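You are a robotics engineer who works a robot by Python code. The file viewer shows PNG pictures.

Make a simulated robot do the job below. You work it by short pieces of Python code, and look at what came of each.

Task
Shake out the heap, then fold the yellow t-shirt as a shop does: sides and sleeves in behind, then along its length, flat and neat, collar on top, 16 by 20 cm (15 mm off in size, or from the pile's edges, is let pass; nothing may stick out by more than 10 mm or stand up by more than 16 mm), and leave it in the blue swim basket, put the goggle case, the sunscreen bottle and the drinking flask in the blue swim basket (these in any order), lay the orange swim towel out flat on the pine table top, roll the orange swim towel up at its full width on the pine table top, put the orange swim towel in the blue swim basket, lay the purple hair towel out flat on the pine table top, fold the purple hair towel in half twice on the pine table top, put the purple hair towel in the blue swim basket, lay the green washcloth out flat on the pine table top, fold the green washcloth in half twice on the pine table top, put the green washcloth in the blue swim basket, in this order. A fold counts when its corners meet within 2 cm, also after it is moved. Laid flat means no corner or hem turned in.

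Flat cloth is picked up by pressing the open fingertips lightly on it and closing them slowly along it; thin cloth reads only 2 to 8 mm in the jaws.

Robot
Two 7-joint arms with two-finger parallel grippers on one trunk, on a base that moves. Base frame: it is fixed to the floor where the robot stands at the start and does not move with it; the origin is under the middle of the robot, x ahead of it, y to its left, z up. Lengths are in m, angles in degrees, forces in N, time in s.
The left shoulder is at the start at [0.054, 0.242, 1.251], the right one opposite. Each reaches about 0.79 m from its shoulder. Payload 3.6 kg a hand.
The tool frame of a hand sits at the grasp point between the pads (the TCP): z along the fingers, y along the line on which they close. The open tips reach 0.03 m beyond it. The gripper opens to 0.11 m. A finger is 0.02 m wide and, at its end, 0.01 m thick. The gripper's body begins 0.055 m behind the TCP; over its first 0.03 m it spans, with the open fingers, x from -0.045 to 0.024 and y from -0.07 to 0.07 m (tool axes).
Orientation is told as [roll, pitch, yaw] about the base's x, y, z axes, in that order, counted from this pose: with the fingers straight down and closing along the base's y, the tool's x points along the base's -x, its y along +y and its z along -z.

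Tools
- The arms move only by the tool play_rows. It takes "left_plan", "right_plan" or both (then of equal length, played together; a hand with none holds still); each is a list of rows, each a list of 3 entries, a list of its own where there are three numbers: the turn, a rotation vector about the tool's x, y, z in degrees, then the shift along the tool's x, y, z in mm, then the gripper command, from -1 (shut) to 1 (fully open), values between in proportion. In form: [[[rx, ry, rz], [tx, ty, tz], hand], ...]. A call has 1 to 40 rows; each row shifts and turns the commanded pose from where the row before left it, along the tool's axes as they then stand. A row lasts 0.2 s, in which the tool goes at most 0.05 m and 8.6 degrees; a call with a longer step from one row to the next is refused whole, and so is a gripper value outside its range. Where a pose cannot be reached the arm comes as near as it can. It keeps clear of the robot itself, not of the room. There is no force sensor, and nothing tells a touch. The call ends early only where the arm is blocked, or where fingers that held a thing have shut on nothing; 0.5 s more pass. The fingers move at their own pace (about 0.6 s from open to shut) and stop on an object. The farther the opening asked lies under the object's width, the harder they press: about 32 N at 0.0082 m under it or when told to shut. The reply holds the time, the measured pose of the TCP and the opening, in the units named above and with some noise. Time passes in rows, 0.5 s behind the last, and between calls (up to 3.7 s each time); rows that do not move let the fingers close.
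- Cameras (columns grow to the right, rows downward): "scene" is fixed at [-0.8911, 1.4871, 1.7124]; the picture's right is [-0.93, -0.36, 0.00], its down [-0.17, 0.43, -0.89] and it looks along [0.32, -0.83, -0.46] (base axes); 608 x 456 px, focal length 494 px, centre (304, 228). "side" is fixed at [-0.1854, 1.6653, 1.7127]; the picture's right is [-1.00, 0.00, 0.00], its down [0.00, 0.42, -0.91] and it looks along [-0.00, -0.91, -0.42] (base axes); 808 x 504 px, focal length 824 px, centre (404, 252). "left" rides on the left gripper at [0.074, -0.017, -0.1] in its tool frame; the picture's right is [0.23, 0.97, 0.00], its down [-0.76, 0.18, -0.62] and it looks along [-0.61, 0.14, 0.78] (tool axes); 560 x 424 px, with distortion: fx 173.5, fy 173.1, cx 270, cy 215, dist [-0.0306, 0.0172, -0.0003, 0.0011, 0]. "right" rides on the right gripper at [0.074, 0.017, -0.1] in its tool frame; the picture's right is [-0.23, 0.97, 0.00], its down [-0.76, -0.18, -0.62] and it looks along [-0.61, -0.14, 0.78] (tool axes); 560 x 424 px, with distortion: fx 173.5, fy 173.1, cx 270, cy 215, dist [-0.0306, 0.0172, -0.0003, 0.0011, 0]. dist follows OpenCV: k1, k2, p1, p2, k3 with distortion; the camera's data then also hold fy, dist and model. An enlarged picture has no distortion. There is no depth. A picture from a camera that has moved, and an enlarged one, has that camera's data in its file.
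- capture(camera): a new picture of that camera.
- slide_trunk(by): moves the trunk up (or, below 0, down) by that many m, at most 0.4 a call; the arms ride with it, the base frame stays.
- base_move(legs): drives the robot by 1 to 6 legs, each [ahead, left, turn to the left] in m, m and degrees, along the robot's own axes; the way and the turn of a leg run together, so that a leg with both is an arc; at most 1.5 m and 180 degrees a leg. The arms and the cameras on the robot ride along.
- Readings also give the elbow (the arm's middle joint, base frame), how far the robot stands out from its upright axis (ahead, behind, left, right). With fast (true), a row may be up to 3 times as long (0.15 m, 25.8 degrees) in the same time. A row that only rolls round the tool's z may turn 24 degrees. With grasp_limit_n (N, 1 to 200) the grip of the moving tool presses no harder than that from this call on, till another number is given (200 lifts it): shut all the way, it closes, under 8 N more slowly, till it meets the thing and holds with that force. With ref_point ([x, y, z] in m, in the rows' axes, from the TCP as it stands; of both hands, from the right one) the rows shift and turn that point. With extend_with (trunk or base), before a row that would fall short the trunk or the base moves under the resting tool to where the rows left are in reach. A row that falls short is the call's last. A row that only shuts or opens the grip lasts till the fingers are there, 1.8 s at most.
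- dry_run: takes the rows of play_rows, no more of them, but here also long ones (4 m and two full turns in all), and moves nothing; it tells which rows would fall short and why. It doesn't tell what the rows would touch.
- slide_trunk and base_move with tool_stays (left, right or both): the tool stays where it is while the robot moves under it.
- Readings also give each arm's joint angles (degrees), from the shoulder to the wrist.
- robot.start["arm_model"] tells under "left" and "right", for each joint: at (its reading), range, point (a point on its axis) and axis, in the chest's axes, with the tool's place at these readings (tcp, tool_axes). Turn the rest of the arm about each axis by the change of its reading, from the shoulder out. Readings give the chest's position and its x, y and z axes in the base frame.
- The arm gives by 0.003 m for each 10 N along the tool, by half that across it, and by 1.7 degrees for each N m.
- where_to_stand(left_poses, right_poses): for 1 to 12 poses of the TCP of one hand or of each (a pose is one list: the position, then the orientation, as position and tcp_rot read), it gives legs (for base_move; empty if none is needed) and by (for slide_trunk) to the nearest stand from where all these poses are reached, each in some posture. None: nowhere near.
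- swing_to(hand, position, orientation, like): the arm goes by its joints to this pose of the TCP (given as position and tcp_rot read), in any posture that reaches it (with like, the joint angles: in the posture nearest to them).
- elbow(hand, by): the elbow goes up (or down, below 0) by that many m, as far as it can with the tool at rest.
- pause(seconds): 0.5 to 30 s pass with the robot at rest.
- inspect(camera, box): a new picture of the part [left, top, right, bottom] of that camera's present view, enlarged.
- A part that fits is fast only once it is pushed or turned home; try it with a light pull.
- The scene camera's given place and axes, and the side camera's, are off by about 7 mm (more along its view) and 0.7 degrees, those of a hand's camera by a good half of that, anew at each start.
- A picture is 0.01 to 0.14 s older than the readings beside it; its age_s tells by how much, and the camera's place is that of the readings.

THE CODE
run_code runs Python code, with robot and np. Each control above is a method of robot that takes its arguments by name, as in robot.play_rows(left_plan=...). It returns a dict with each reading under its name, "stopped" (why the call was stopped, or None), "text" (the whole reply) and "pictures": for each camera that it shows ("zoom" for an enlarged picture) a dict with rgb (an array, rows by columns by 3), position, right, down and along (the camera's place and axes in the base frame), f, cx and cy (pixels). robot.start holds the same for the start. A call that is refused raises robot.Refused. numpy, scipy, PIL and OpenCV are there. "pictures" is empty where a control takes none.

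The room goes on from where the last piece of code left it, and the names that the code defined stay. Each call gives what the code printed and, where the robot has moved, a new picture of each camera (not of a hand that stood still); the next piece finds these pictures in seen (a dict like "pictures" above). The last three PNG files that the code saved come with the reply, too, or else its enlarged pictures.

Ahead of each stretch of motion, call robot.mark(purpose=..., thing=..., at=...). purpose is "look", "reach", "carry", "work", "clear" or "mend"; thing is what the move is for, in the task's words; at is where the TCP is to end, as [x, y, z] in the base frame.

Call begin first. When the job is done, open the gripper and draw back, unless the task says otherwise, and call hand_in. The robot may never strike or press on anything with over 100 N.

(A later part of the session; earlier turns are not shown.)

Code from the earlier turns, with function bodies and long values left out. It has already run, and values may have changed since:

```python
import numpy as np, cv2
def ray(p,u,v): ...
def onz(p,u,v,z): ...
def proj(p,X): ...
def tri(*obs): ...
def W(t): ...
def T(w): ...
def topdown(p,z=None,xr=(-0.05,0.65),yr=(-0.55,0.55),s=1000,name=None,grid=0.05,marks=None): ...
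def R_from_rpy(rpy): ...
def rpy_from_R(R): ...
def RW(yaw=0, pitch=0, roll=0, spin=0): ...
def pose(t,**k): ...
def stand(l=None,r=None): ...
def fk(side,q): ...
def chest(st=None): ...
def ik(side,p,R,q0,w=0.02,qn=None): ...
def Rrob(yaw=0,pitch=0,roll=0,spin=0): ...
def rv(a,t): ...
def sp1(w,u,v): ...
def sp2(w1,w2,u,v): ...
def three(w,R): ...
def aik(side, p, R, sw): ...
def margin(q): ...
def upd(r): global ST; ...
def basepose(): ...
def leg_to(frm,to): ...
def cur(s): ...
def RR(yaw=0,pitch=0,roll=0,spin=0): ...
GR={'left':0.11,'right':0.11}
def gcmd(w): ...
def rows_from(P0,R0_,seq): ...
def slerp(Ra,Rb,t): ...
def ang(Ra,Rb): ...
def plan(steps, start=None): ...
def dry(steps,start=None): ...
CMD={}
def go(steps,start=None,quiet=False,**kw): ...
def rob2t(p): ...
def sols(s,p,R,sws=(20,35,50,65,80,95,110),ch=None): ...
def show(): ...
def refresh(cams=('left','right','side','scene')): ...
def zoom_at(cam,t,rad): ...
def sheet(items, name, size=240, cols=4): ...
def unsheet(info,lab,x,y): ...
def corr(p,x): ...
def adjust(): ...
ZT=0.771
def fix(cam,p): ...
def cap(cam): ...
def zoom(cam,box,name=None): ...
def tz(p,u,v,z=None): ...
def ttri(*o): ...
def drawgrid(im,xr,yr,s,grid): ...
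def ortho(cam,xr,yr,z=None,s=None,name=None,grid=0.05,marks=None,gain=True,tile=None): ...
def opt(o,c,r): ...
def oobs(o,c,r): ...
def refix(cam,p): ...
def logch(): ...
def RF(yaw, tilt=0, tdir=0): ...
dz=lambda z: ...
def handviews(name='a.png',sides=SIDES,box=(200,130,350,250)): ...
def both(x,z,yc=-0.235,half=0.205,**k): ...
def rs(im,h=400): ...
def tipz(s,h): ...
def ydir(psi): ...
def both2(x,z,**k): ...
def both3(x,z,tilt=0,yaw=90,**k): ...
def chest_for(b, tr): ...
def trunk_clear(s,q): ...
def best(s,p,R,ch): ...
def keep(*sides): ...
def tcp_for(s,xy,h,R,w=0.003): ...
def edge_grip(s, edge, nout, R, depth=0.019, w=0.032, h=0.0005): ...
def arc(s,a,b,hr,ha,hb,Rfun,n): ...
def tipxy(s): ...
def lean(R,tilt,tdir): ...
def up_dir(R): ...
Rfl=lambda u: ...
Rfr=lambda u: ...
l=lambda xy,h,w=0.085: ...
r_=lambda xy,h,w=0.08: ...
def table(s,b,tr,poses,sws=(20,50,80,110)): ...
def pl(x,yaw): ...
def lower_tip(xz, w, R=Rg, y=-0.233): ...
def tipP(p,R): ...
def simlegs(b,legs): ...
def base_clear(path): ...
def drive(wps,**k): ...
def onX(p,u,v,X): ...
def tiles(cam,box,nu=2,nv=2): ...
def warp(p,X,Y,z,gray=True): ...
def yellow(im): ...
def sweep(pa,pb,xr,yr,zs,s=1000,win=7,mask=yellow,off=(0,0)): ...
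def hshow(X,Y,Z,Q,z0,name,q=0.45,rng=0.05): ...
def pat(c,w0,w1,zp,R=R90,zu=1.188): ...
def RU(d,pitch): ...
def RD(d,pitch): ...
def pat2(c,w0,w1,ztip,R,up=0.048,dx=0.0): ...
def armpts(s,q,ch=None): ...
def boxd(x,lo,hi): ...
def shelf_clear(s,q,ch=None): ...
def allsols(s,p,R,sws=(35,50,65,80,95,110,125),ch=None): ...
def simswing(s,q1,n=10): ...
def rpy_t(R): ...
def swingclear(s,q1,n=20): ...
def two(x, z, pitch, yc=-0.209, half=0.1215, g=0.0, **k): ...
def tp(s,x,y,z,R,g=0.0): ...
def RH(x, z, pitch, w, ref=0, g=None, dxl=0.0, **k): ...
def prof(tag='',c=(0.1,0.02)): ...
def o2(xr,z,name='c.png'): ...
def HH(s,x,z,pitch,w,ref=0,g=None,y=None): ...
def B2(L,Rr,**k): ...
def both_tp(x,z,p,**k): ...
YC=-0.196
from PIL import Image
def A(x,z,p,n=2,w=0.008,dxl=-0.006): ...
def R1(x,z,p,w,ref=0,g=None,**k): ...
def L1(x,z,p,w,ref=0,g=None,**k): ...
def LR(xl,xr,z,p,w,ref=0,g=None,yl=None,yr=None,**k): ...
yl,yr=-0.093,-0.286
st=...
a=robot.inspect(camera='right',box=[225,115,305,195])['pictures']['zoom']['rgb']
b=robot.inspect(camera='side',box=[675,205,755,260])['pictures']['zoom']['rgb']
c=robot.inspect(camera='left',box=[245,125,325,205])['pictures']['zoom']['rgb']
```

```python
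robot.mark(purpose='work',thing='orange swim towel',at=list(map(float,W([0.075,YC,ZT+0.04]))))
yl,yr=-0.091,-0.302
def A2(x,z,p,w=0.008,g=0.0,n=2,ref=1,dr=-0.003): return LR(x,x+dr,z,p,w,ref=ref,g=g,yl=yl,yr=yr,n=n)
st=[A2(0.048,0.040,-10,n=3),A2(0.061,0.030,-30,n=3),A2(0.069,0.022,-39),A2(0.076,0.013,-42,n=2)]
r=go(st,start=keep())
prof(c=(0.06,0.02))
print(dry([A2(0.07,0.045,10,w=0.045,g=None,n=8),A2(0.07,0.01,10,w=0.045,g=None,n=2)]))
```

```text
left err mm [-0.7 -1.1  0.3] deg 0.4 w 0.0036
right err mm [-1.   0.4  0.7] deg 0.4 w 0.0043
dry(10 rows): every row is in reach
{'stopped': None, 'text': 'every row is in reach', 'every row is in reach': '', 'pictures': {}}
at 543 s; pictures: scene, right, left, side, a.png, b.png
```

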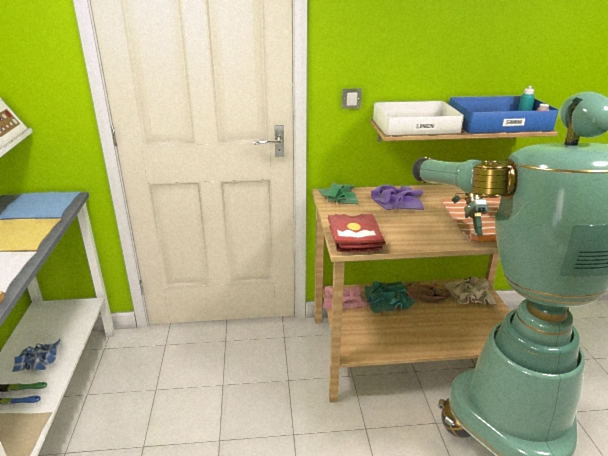

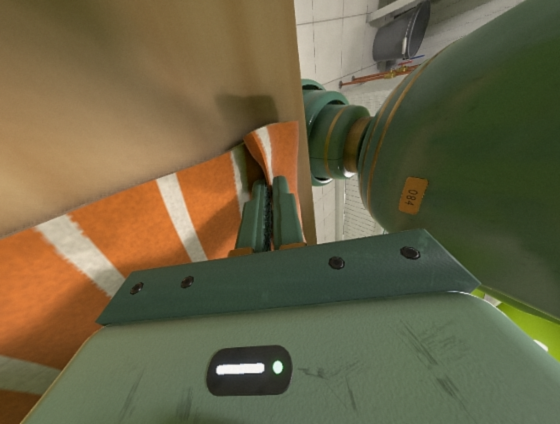

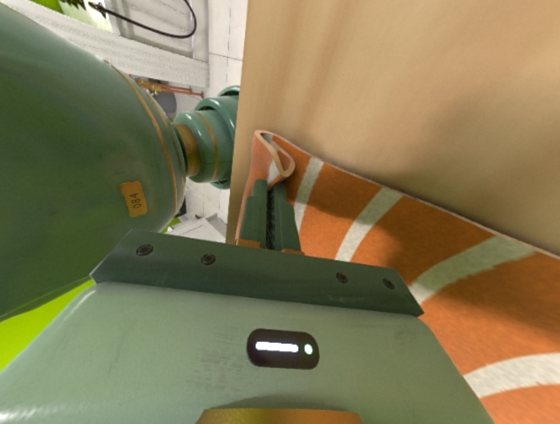

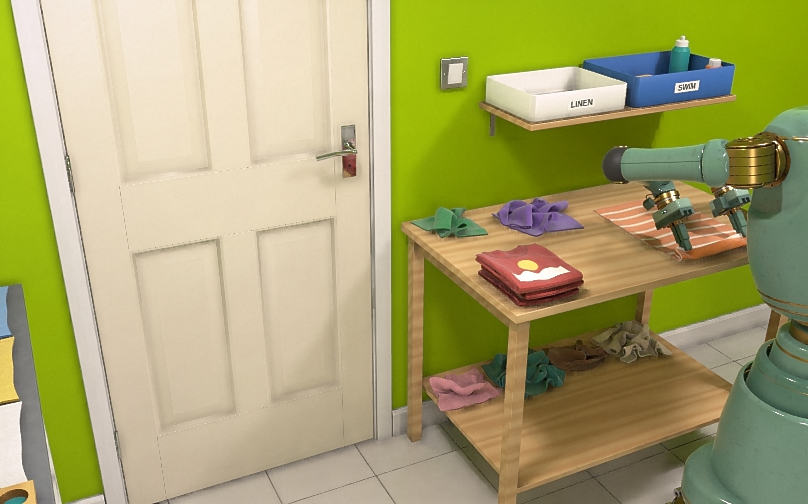

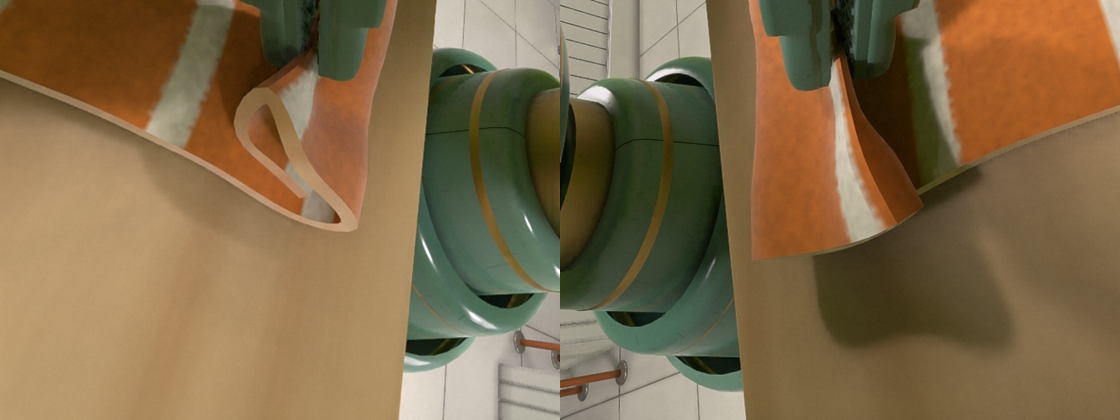

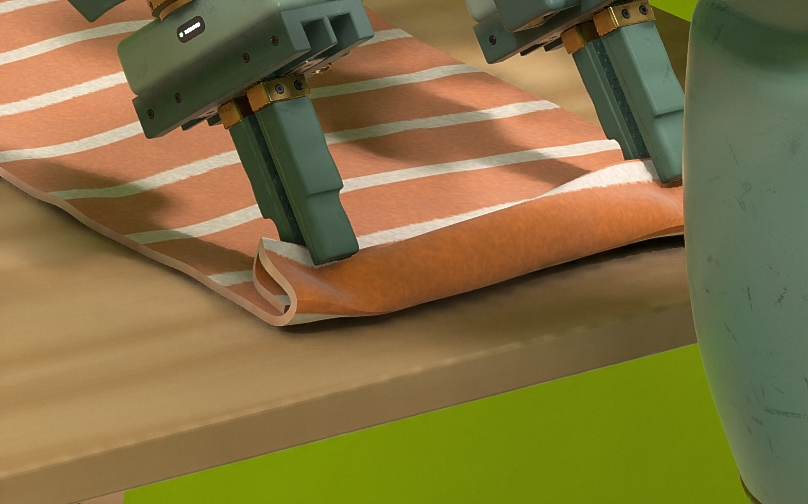

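```python
st=[A2(0.076,0.013,-42,w=0.03,g=None,n=3),A2(0.098,0.018,-40,w=0.034,g=None,n=2),A2(0.096,0.046,-25,w=0.036,g=None,n=2),A2(0.074,0.046,5,w=0.045,g=None,n=4)]
r=go(st,start=keep())
prof(c=(0.06,0.015)); o2((0.0,0.16),0.012)
```

```text
left err mm [-1.   0.1  0.3] deg 0.3 w 0.0454
right err mm [-1.4 -0.2  1. ] deg 0.4 w 0.0454
None left scale 3000 cam at [ 0.022 -0.015  0.942]
None right scale 3000 cam at [ 0.022 -0.372  0.94 ]
at 545 s; pictures: scene, right, left, side, a.png, b.png, c.png
```

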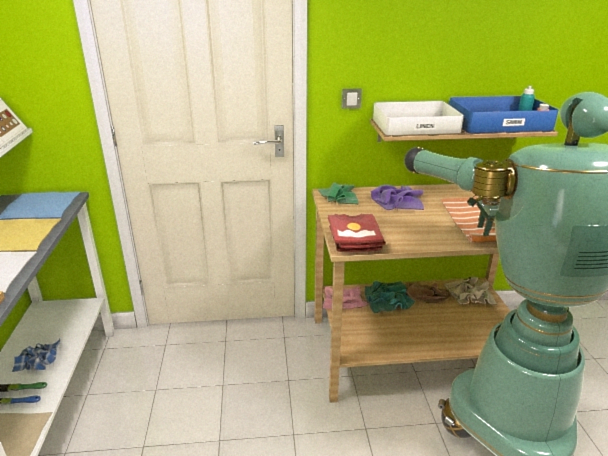

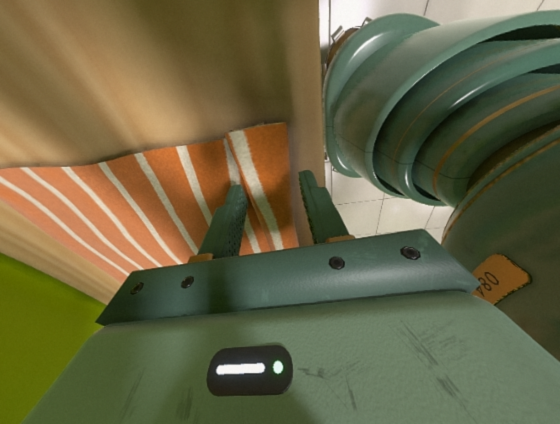

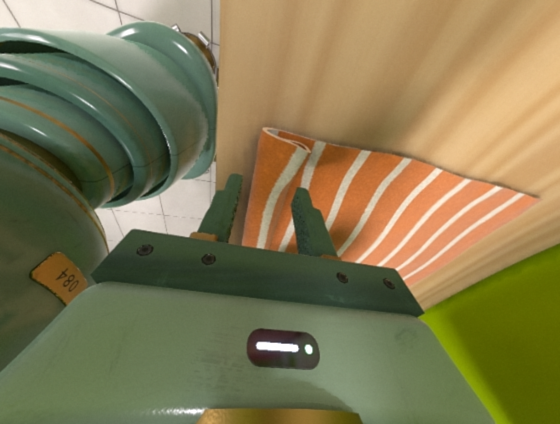

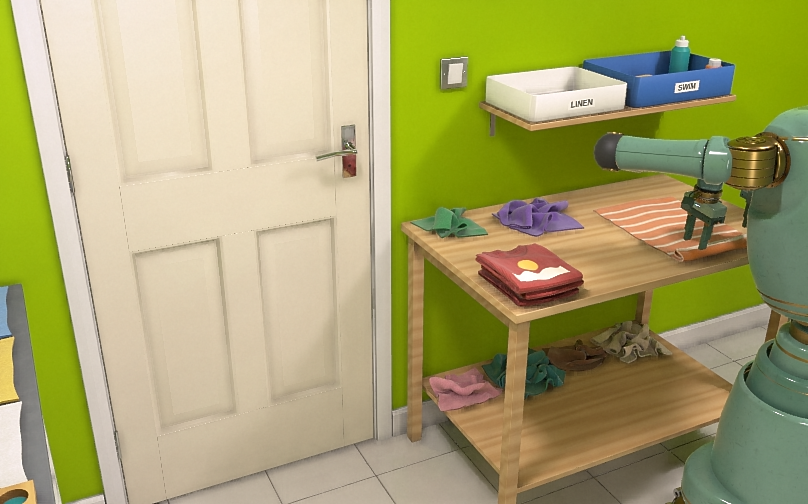

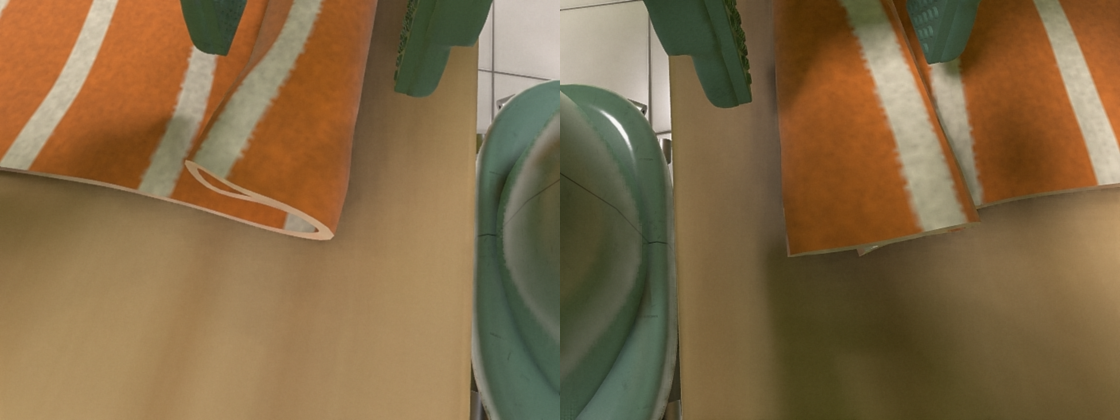

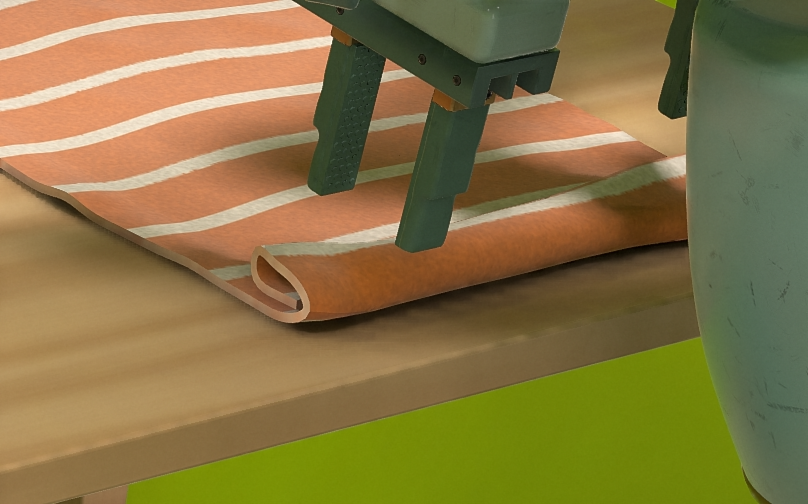

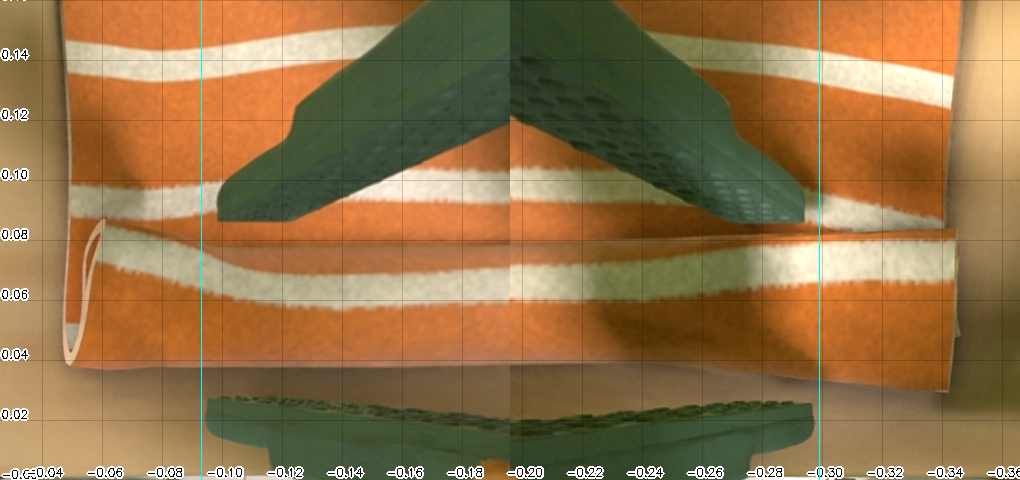

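```python
robot.mark(purpose='work',thing='orange swim towel',at=list(map(float,W([0.095,YC,ZT+0.04]))))
yl,yr=-0.092,-0.300
st=[A2(0.068,0.022,9,w=0.046,g=None,n=2,dr=0),A2(0.068,0.0100,10,w=0.046,g=None,n=2,dr=0),
    A2(0.068,0.0065,10,w=0.008,g=0.007,n=7,dr=0),A2(0.068,0.0065,10,n=1,dr=0),A2(0.072,0.017,4,n=2,dr=0),A2(0.081,0.021,-12,n=2,dr=0)]
r=go(st,start=keep())
prof(c=(0.07,0.02))
```

```text
left err mm [-1.2  0.1  0.4] deg 0.3 w 0.0083
right err mm [-1.5 -0.1  0.7] deg 0.4 w 0.0043
at 554 s; pictures: scene, right, left, side, a.png, b.png
```

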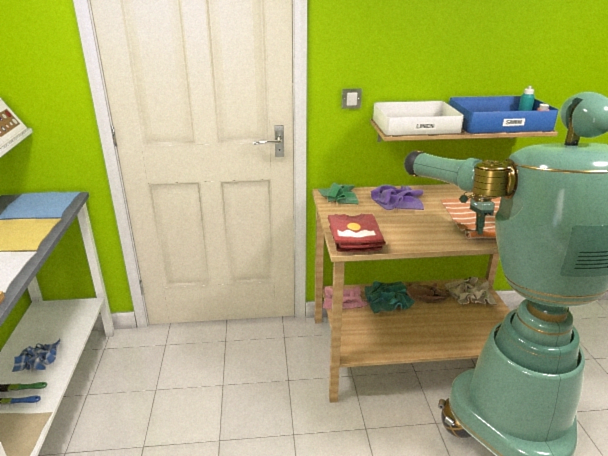

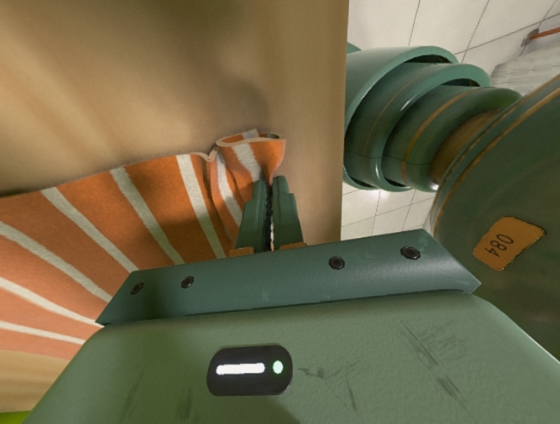

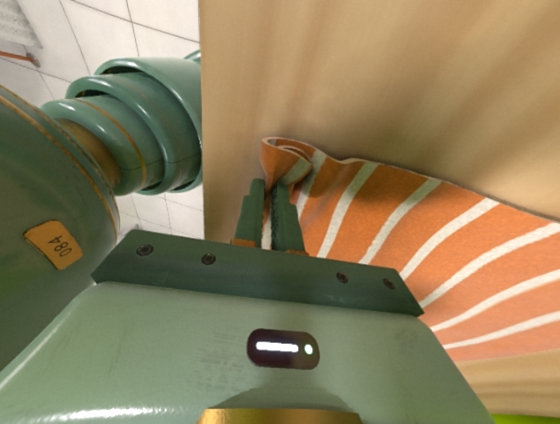

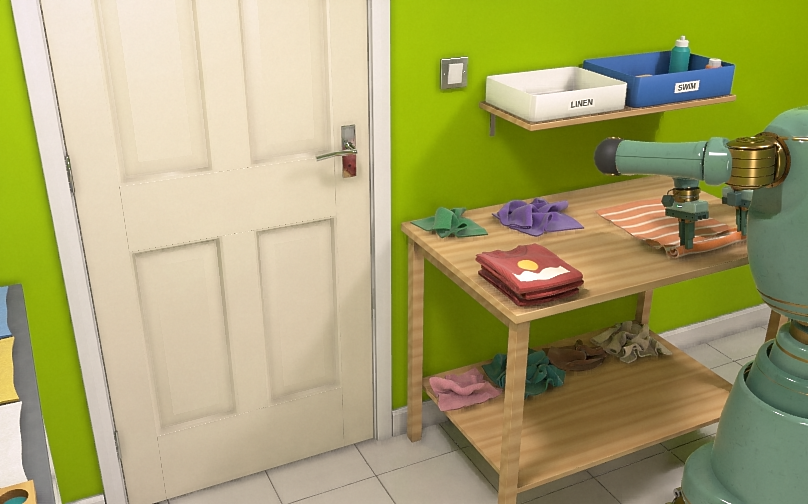

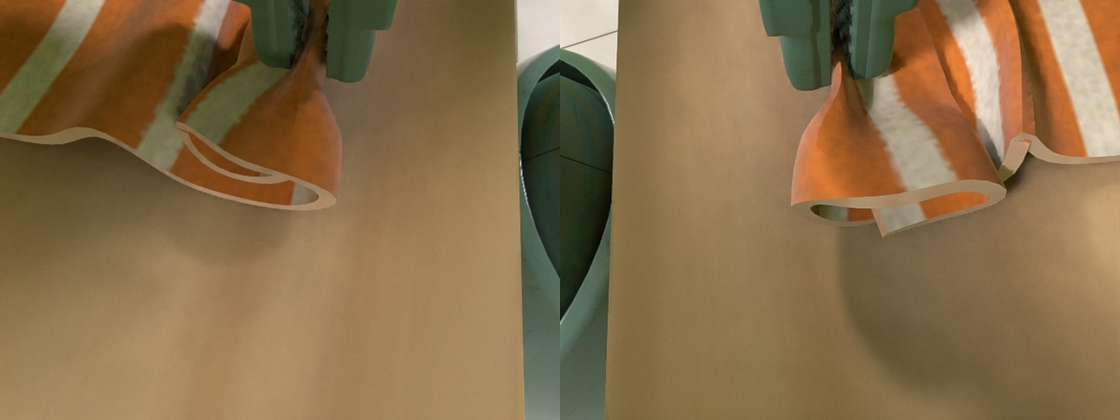

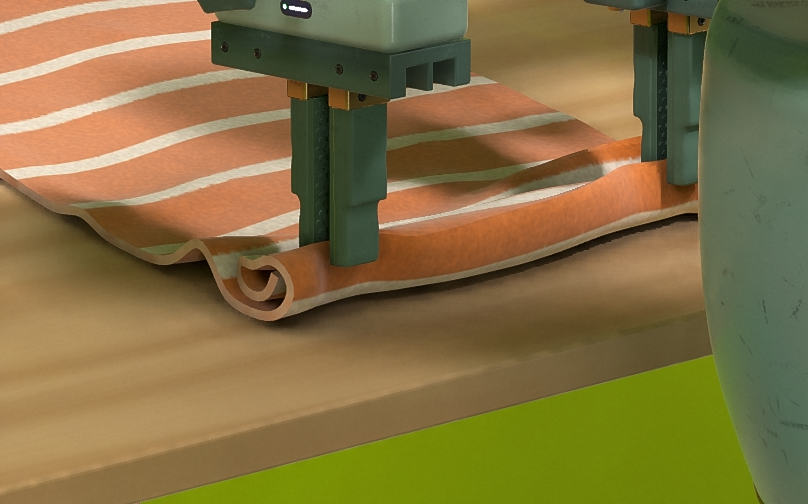

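```python
st=[A2(0.070,0.027,-25,n=2,dr=-0.002),A2(0.062,0.029,-42,n=3,dr=-0.005)]
r=go(st,start=keep())
prof(c=(0.06,0.02))
```

```text
left err mm [-1.1 -0.3  0.4] deg 0.3 w 0.0079
right err mm [-1.2 -0.5  0.5] deg 0.4 w 0.0043
at 556 s; pictures: scene, right, left, side, a.png, b.png
```

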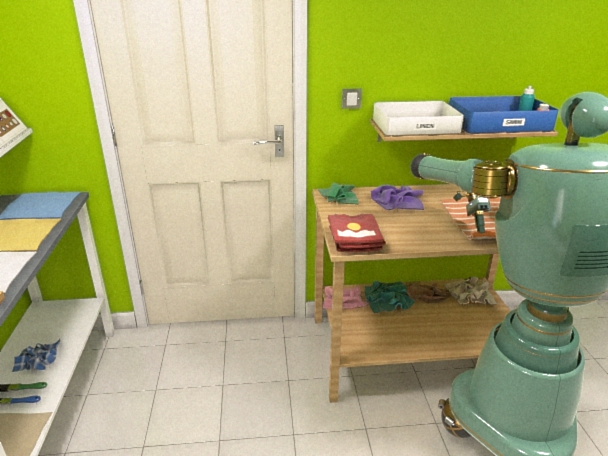

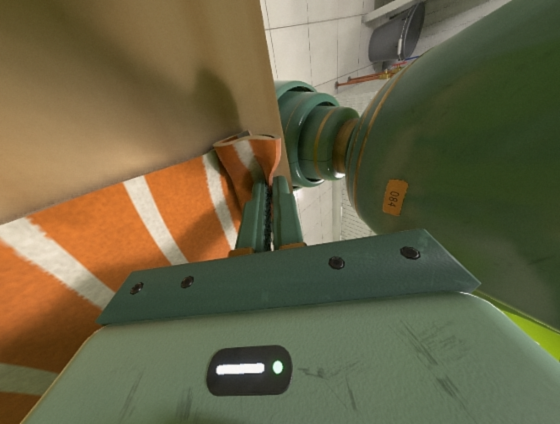

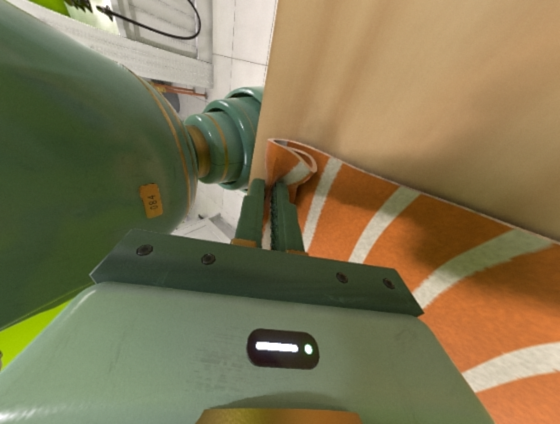

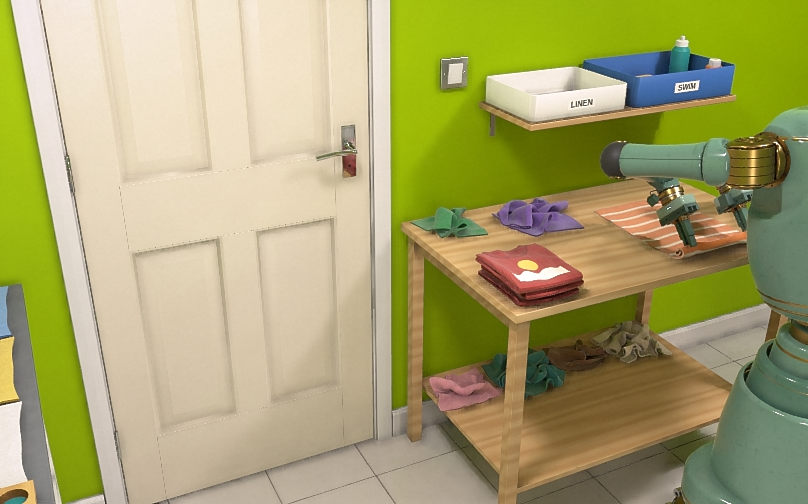

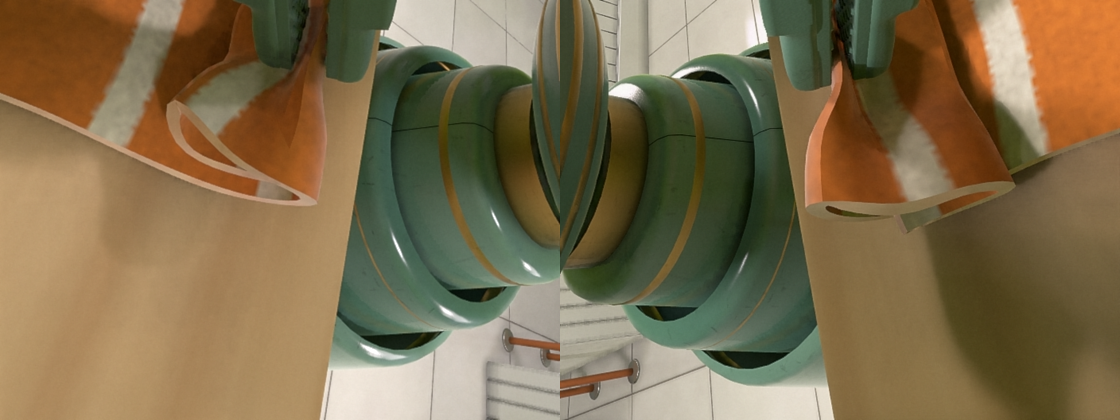

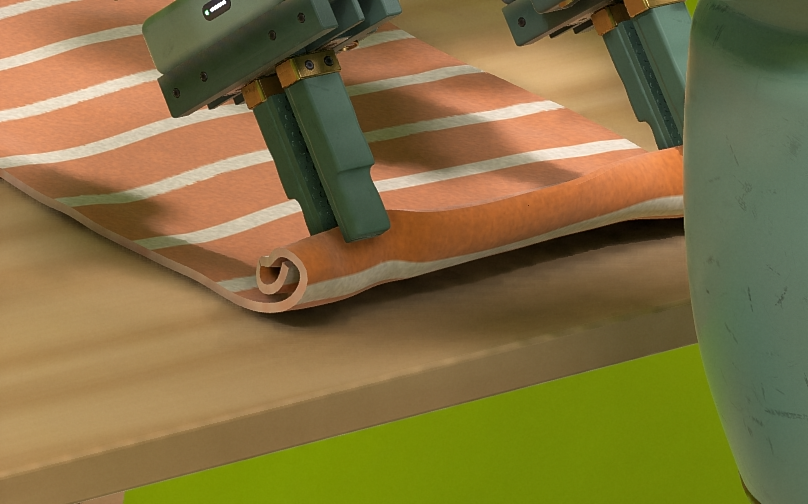

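```python
st=[A2(0.072,0.036,-43,n=2,dr=-0.003),A2(0.090,0.036,-44,n=2,dr=0.0)]
r=go(st,start=keep())
prof(c=(0.08,0.02))
```

```text
left err mm [-1.4 -0.6  0.6] deg 0.4 w 0.0079
right err mm [-1.3  0.1  0.7] deg 0.2 w 0.0043
at 557 s; pictures: scene, right, left, side, a.png, b.png
```

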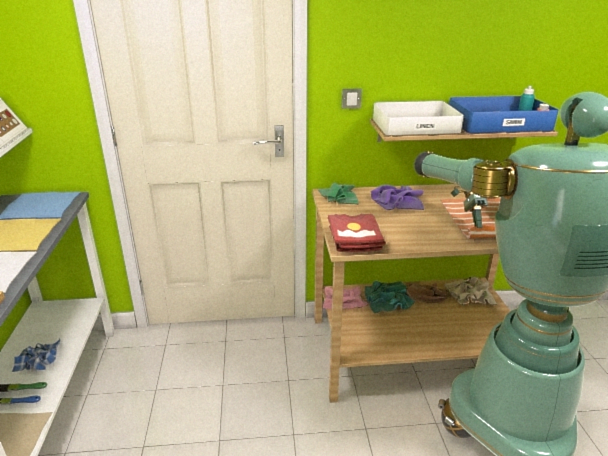

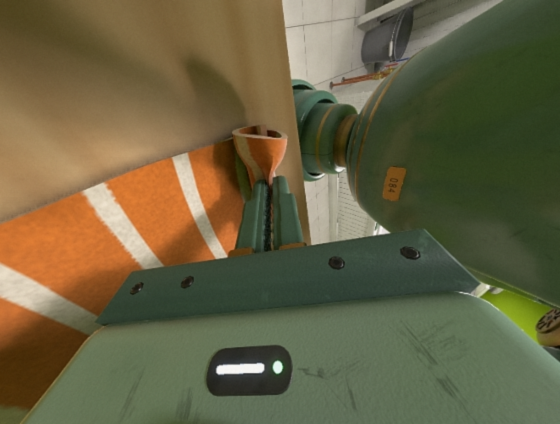

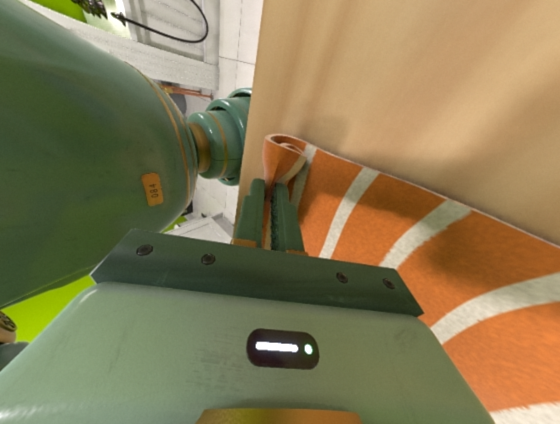

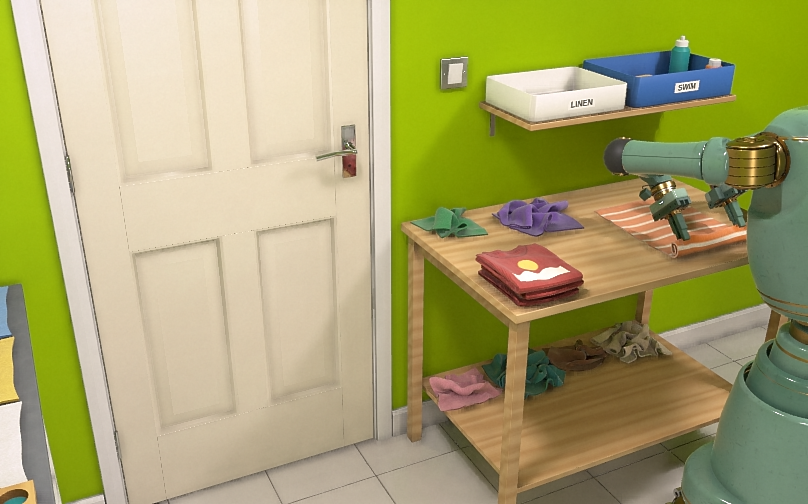

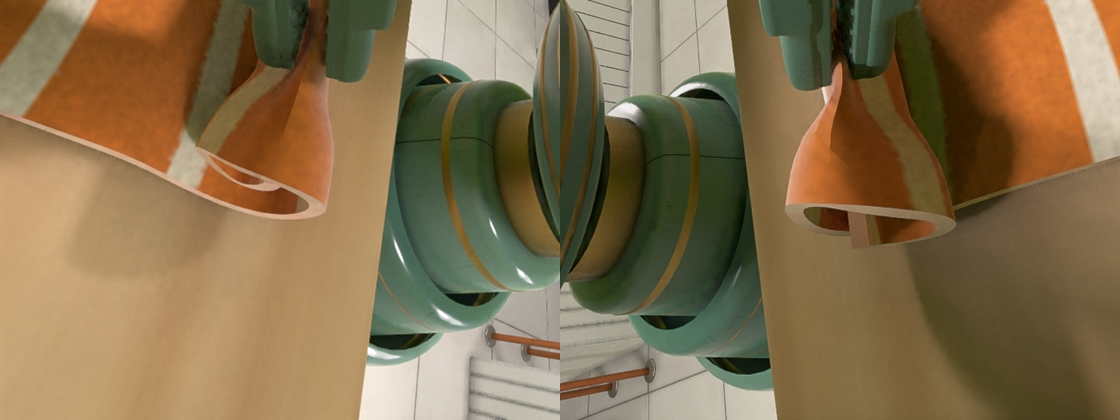

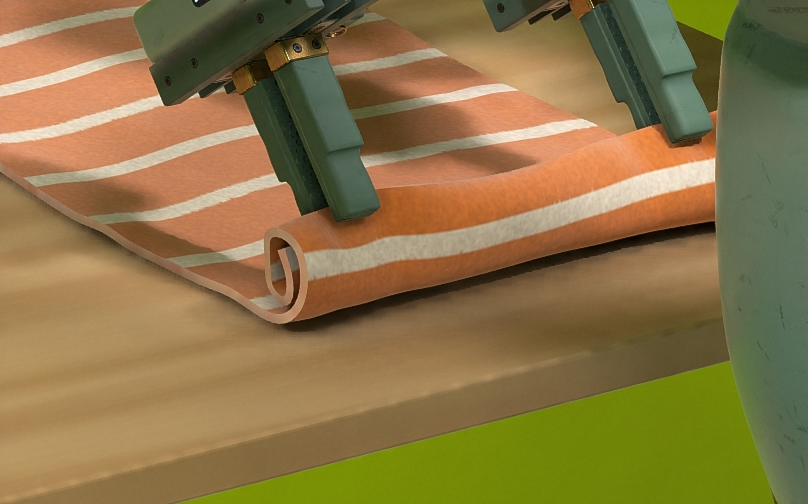

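```python
st=[A2(0.104,0.029,-44,n=2,dr=0.0),A2(0.113,0.015,-44,n=2,dr=0.0)]
r=go(st,start=keep())
prof(c=(0.10,0.02))
```

```text
left err mm [-1.7 -0.2  0.7] deg 0.3 w 0.0076
right err mm [-1.2 -1.   0.6] deg 0.2 w 0.0043
at 558 s; pictures: scene, right, left, side, a.png, b.png
```

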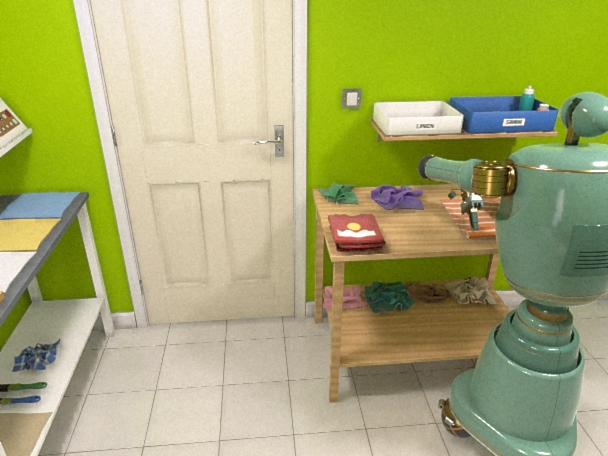

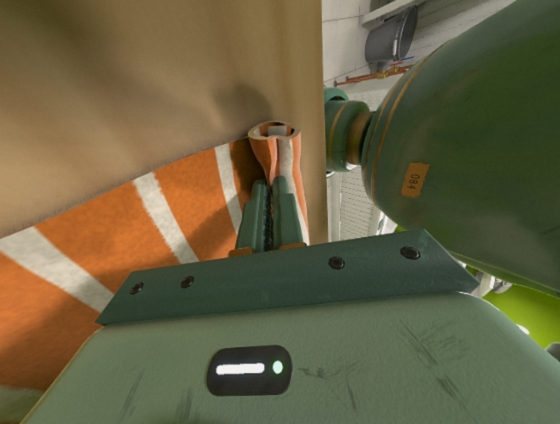

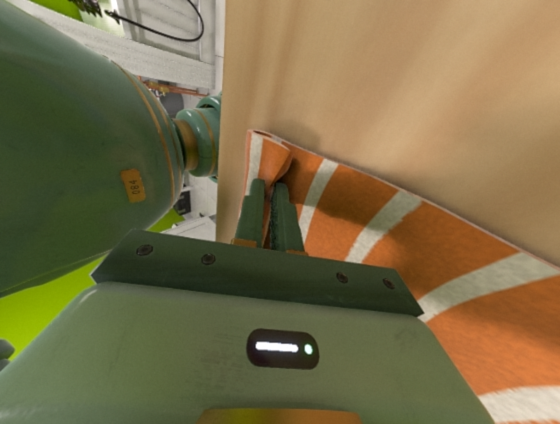

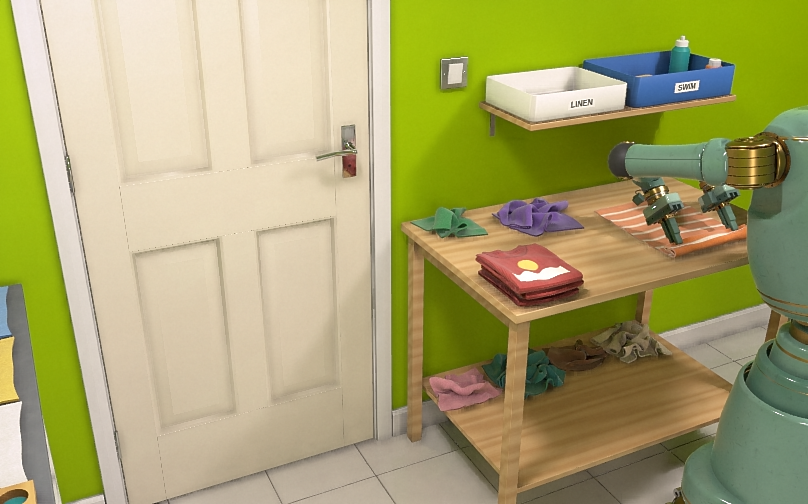

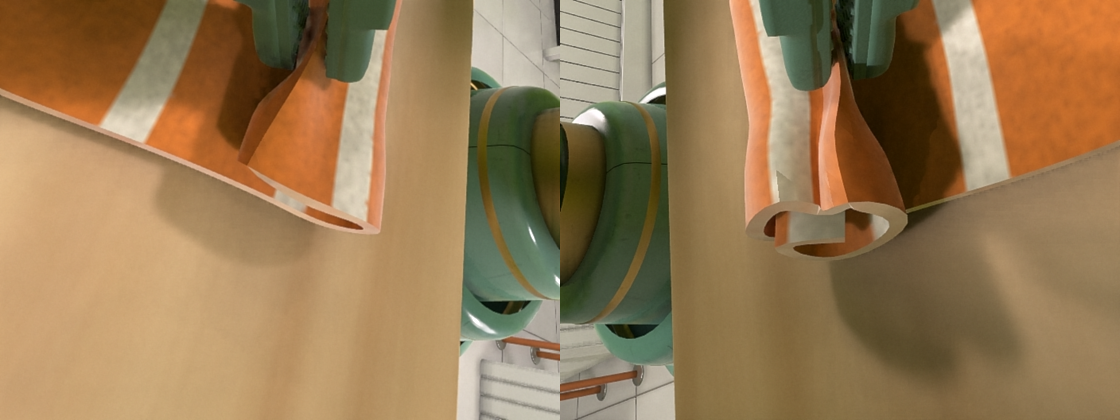

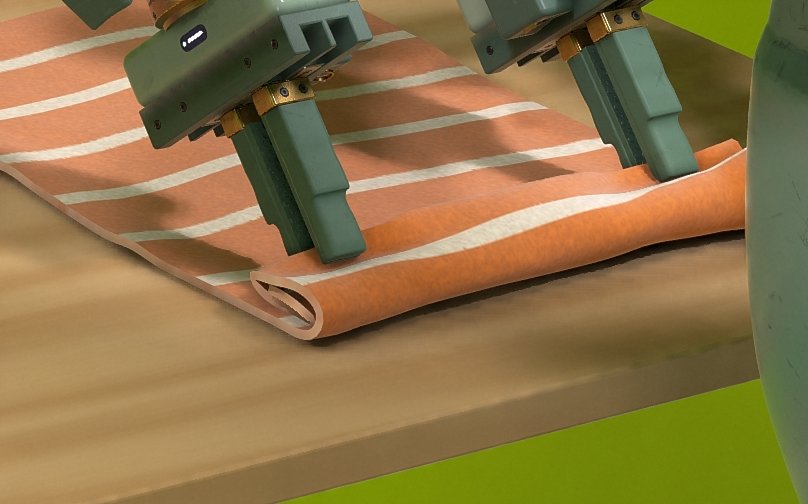

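```python
st=[A2(0.117,0.012,-44,n=1,dr=0.002),A2(0.117,0.012,-44,w=0.026,g=None,n=3,dr=0.002),A2(0.136,0.016,-42,w=0.032,g=None,n=2,dr=0.002),A2(0.135,0.048,-25,w=0.038,g=None,n=2,dr=0),A2(0.108,0.05,5,w=0.048,g=None,n=4,dr=0)]
r=go(st,start=keep())
prof(c=(0.09,0.015)); o2((0.03,0.19),0.016)
```

```text
left err mm [-1.5  0.3  0.5] deg 0.3 w 0.0475
right err mm [-1.7 -0.2  0.8] deg 0.3 w 0.0479
None left scale 3000 cam at [ 0.054 -0.015  0.946]
None right scale 3000 cam at [ 0.057 -0.37   0.944]
at 561 s; pictures: scene, right, left, side, a.png, b.png, c.png
```

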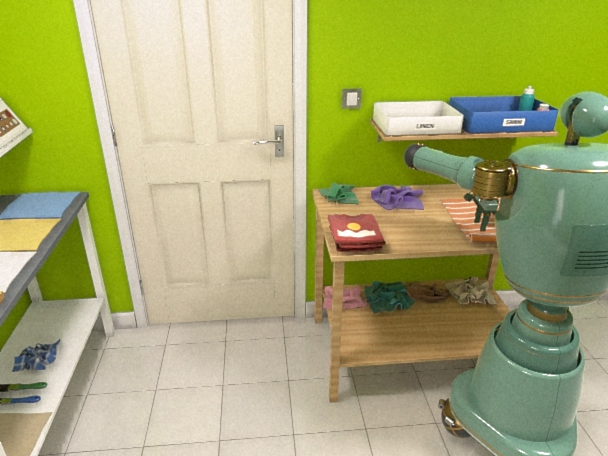

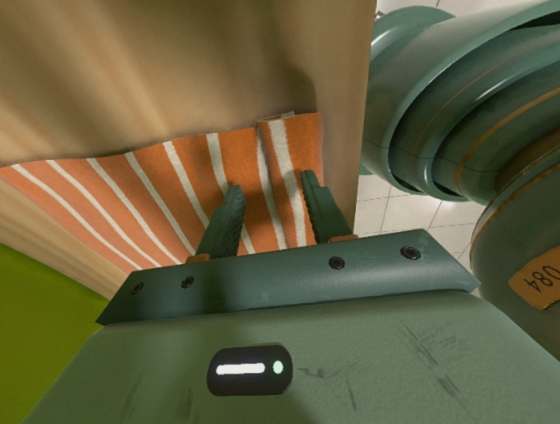

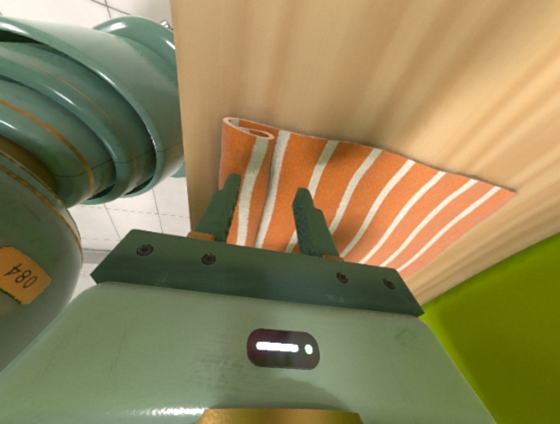

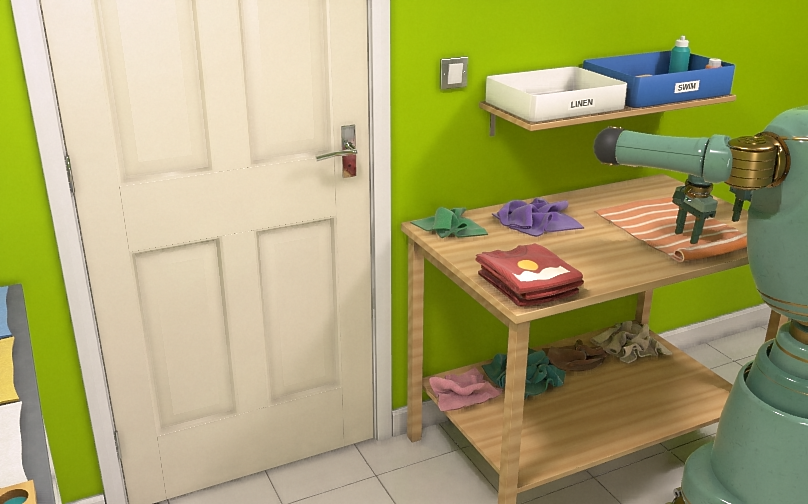

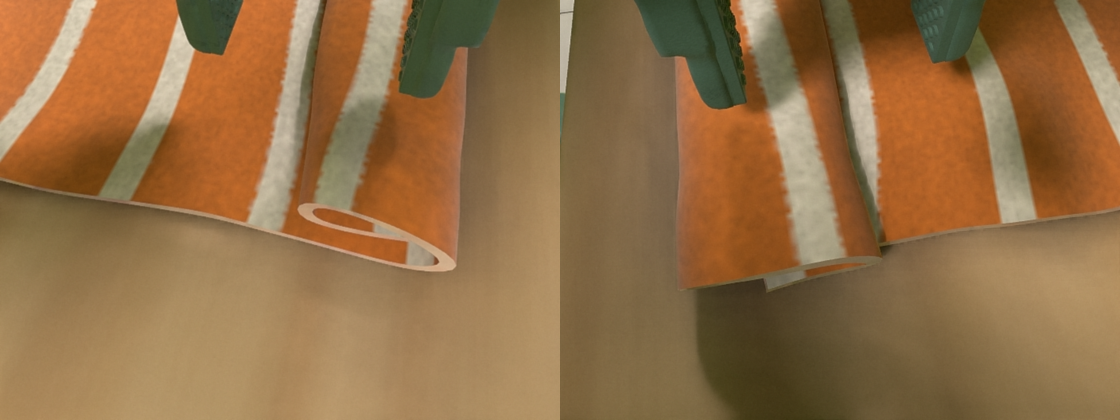

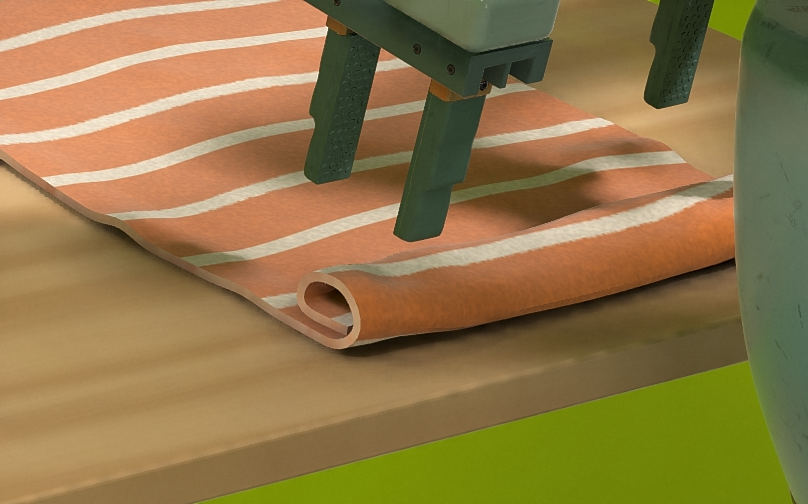

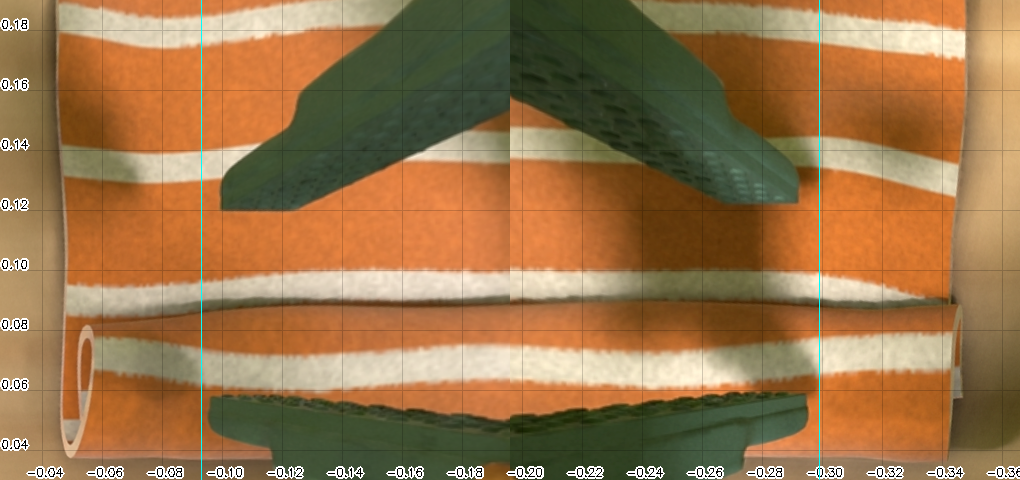

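```python
robot.mark(purpose='work',thing='orange swim towel',at=list(map(float,W([0.12,YC,ZT+0.04]))))
yl,yr=YC+0.085,YC-0.087
st=[A2(0.067,0.034,9,w=0.046,g=None,n=3,dr=0),A2(0.067,0.0100,10,w=0.046,g=None,n=3,dr=0),
    A2(0.067,0.0062,10,w=0.008,g=0.007,n=7,dr=0),A2(0.067,0.0062,10,n=1,dr=0),A2(0.065,0.017,-4,n=2,dr=0),A2(0.062,0.026,-25,n=3,dr=0),A2(0.060,0.030,-42,n=2,dr=-0.002)]
r=go(st,start=keep())
prof(c=(0.06,0.02))
```

```text
STOPPED: stopped in row 10 (right hand): the held thing left the tool; the commanded pose is now the measured one
clock: 564.5
left_position: [-0.9668, -0.3336, 0.8105]
left_tcp_rot: [10.2, 0.3, -153.9]
left_gripper_width: 0.0076
left_joint angles: [93.2, 24.6, -114.5, 133.7, 84.6, -96.2, 54.9]
left_elbow: [-0.7078, -0.266, 1.0811]
right_position: [-1.1205, -0.4098, 0.8072]
right_tcp_rot: [-9.9, 0.5, 26.3]
right_gripper_width: 0.0086
right_joint angles: [86.4, 27.0, -108.6, 133.2, 85.8, -103.1, 53.6]
right_elbow: [-1.347, -0.567, 1.0509]
left joints allow a turn about the tool's z of: [230.0, -110.0]
right joints allow a turn about the tool's z of: [120.0, -230.0]
trunk travel left (down, up): [-0.251, 0.512]
robot x, y, heading: [-1.1886, -0.0798, -63.8]
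stands out: [0.45, 0.32, 0.42, 0.43]
chest position: [-1.1561, -0.1417, 1.1376]
chest axes: [[0.4325, -0.8802, -0.1953], [0.8975, 0.441, 0.0], [0.0861, -0.1752, 0.9808]]
stopped in row 10 (right hand): the held thing left the tool; the commanded pose is now the measured one
left err mm [-29.9   0.  -18.9] deg 52.2 w 0.0076
right err mm [-27.5   0.5 -16.8] deg 51.9 w 0.0086
at 565 s; pictures: scene, right, left, side, a.png, b.png
```

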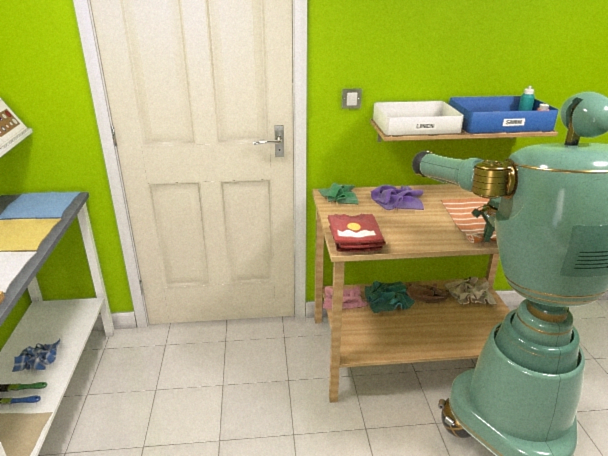

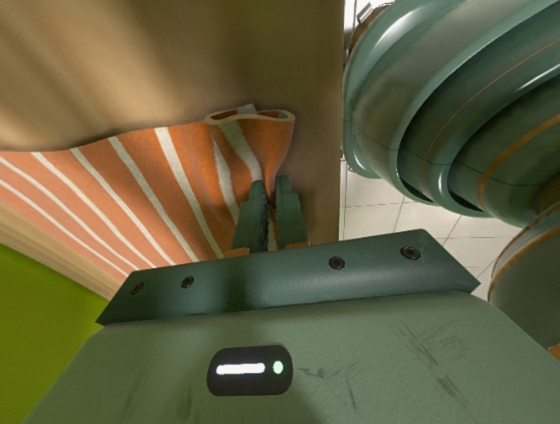

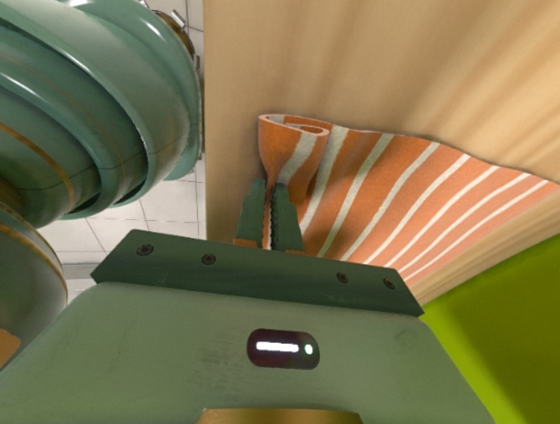

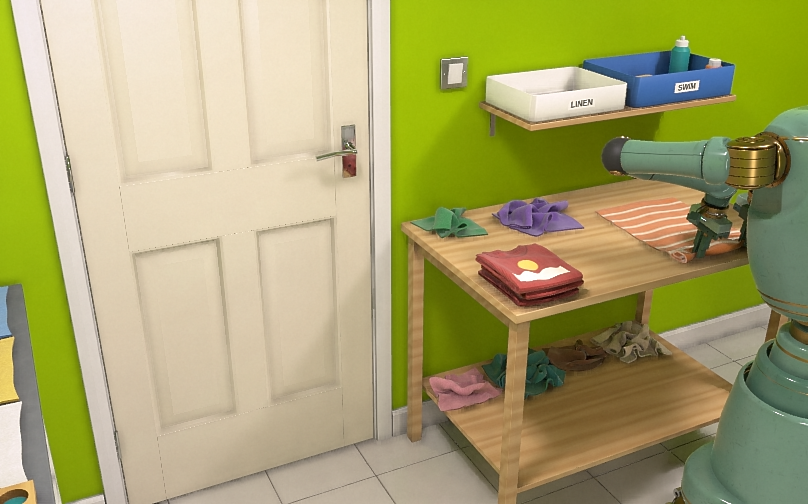

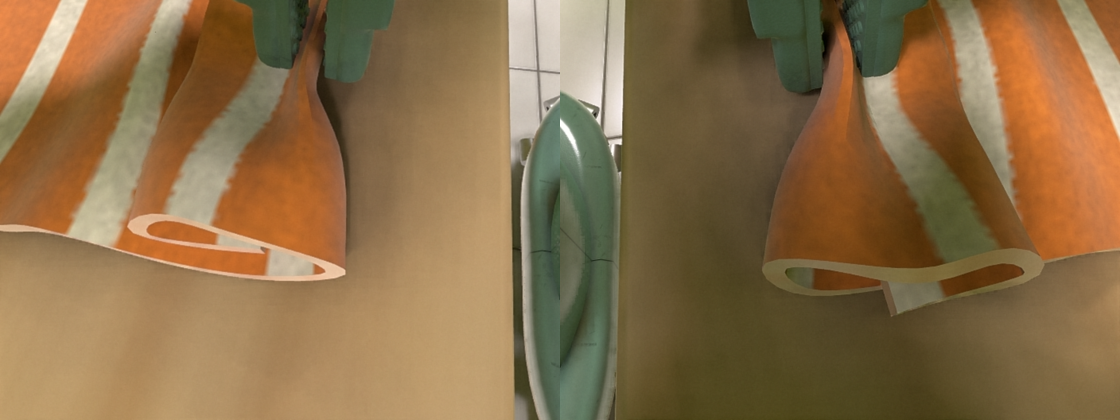

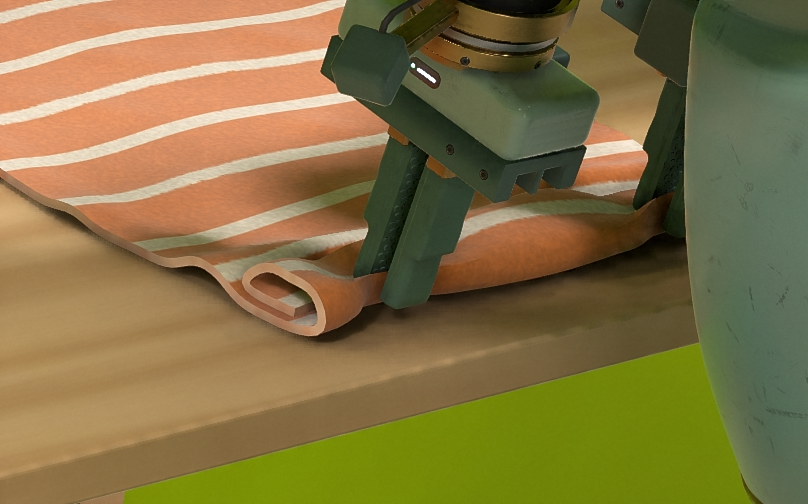

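```python
for s in ('left','right'): CMD[s]=cur(s)
print([ (np.round(CMD[s][0],4)) for s in ('left','right')], A2(0.067,0.0062,10,dr=0)['left'][0], GR)
st=[A2(0.067,0.0075,10,n=1,dr=0),A2(0.065,0.017,-4,n=2,dr=0),A2(0.062,0.026,-25,n=3,dr=0),A2(0.060,0.030,-42,n=2,dr=-0.002)]
for s in ('left','right'): GR[s]=0.0 if isinstance(GR[s],float) else GR[s]
r=go(st,start=keep())
prof(c=(0.06,0.02))
```

```text
[array([ 0.0472, -0.111 ,  0.8105]), array([ 0.0476, -0.2825,  0.8072])] [ 0.0579 -0.111   0.8094] {'left': 0.0, 'right': 0.0}
left err mm [0.3 0.  0.4] deg 0.2 w 0.004
right err mm [-0.1  0.1 -0.4] deg 0.2 w 0.0043
at 567 s; pictures: scene, right, left, side, a.png, b.png
```

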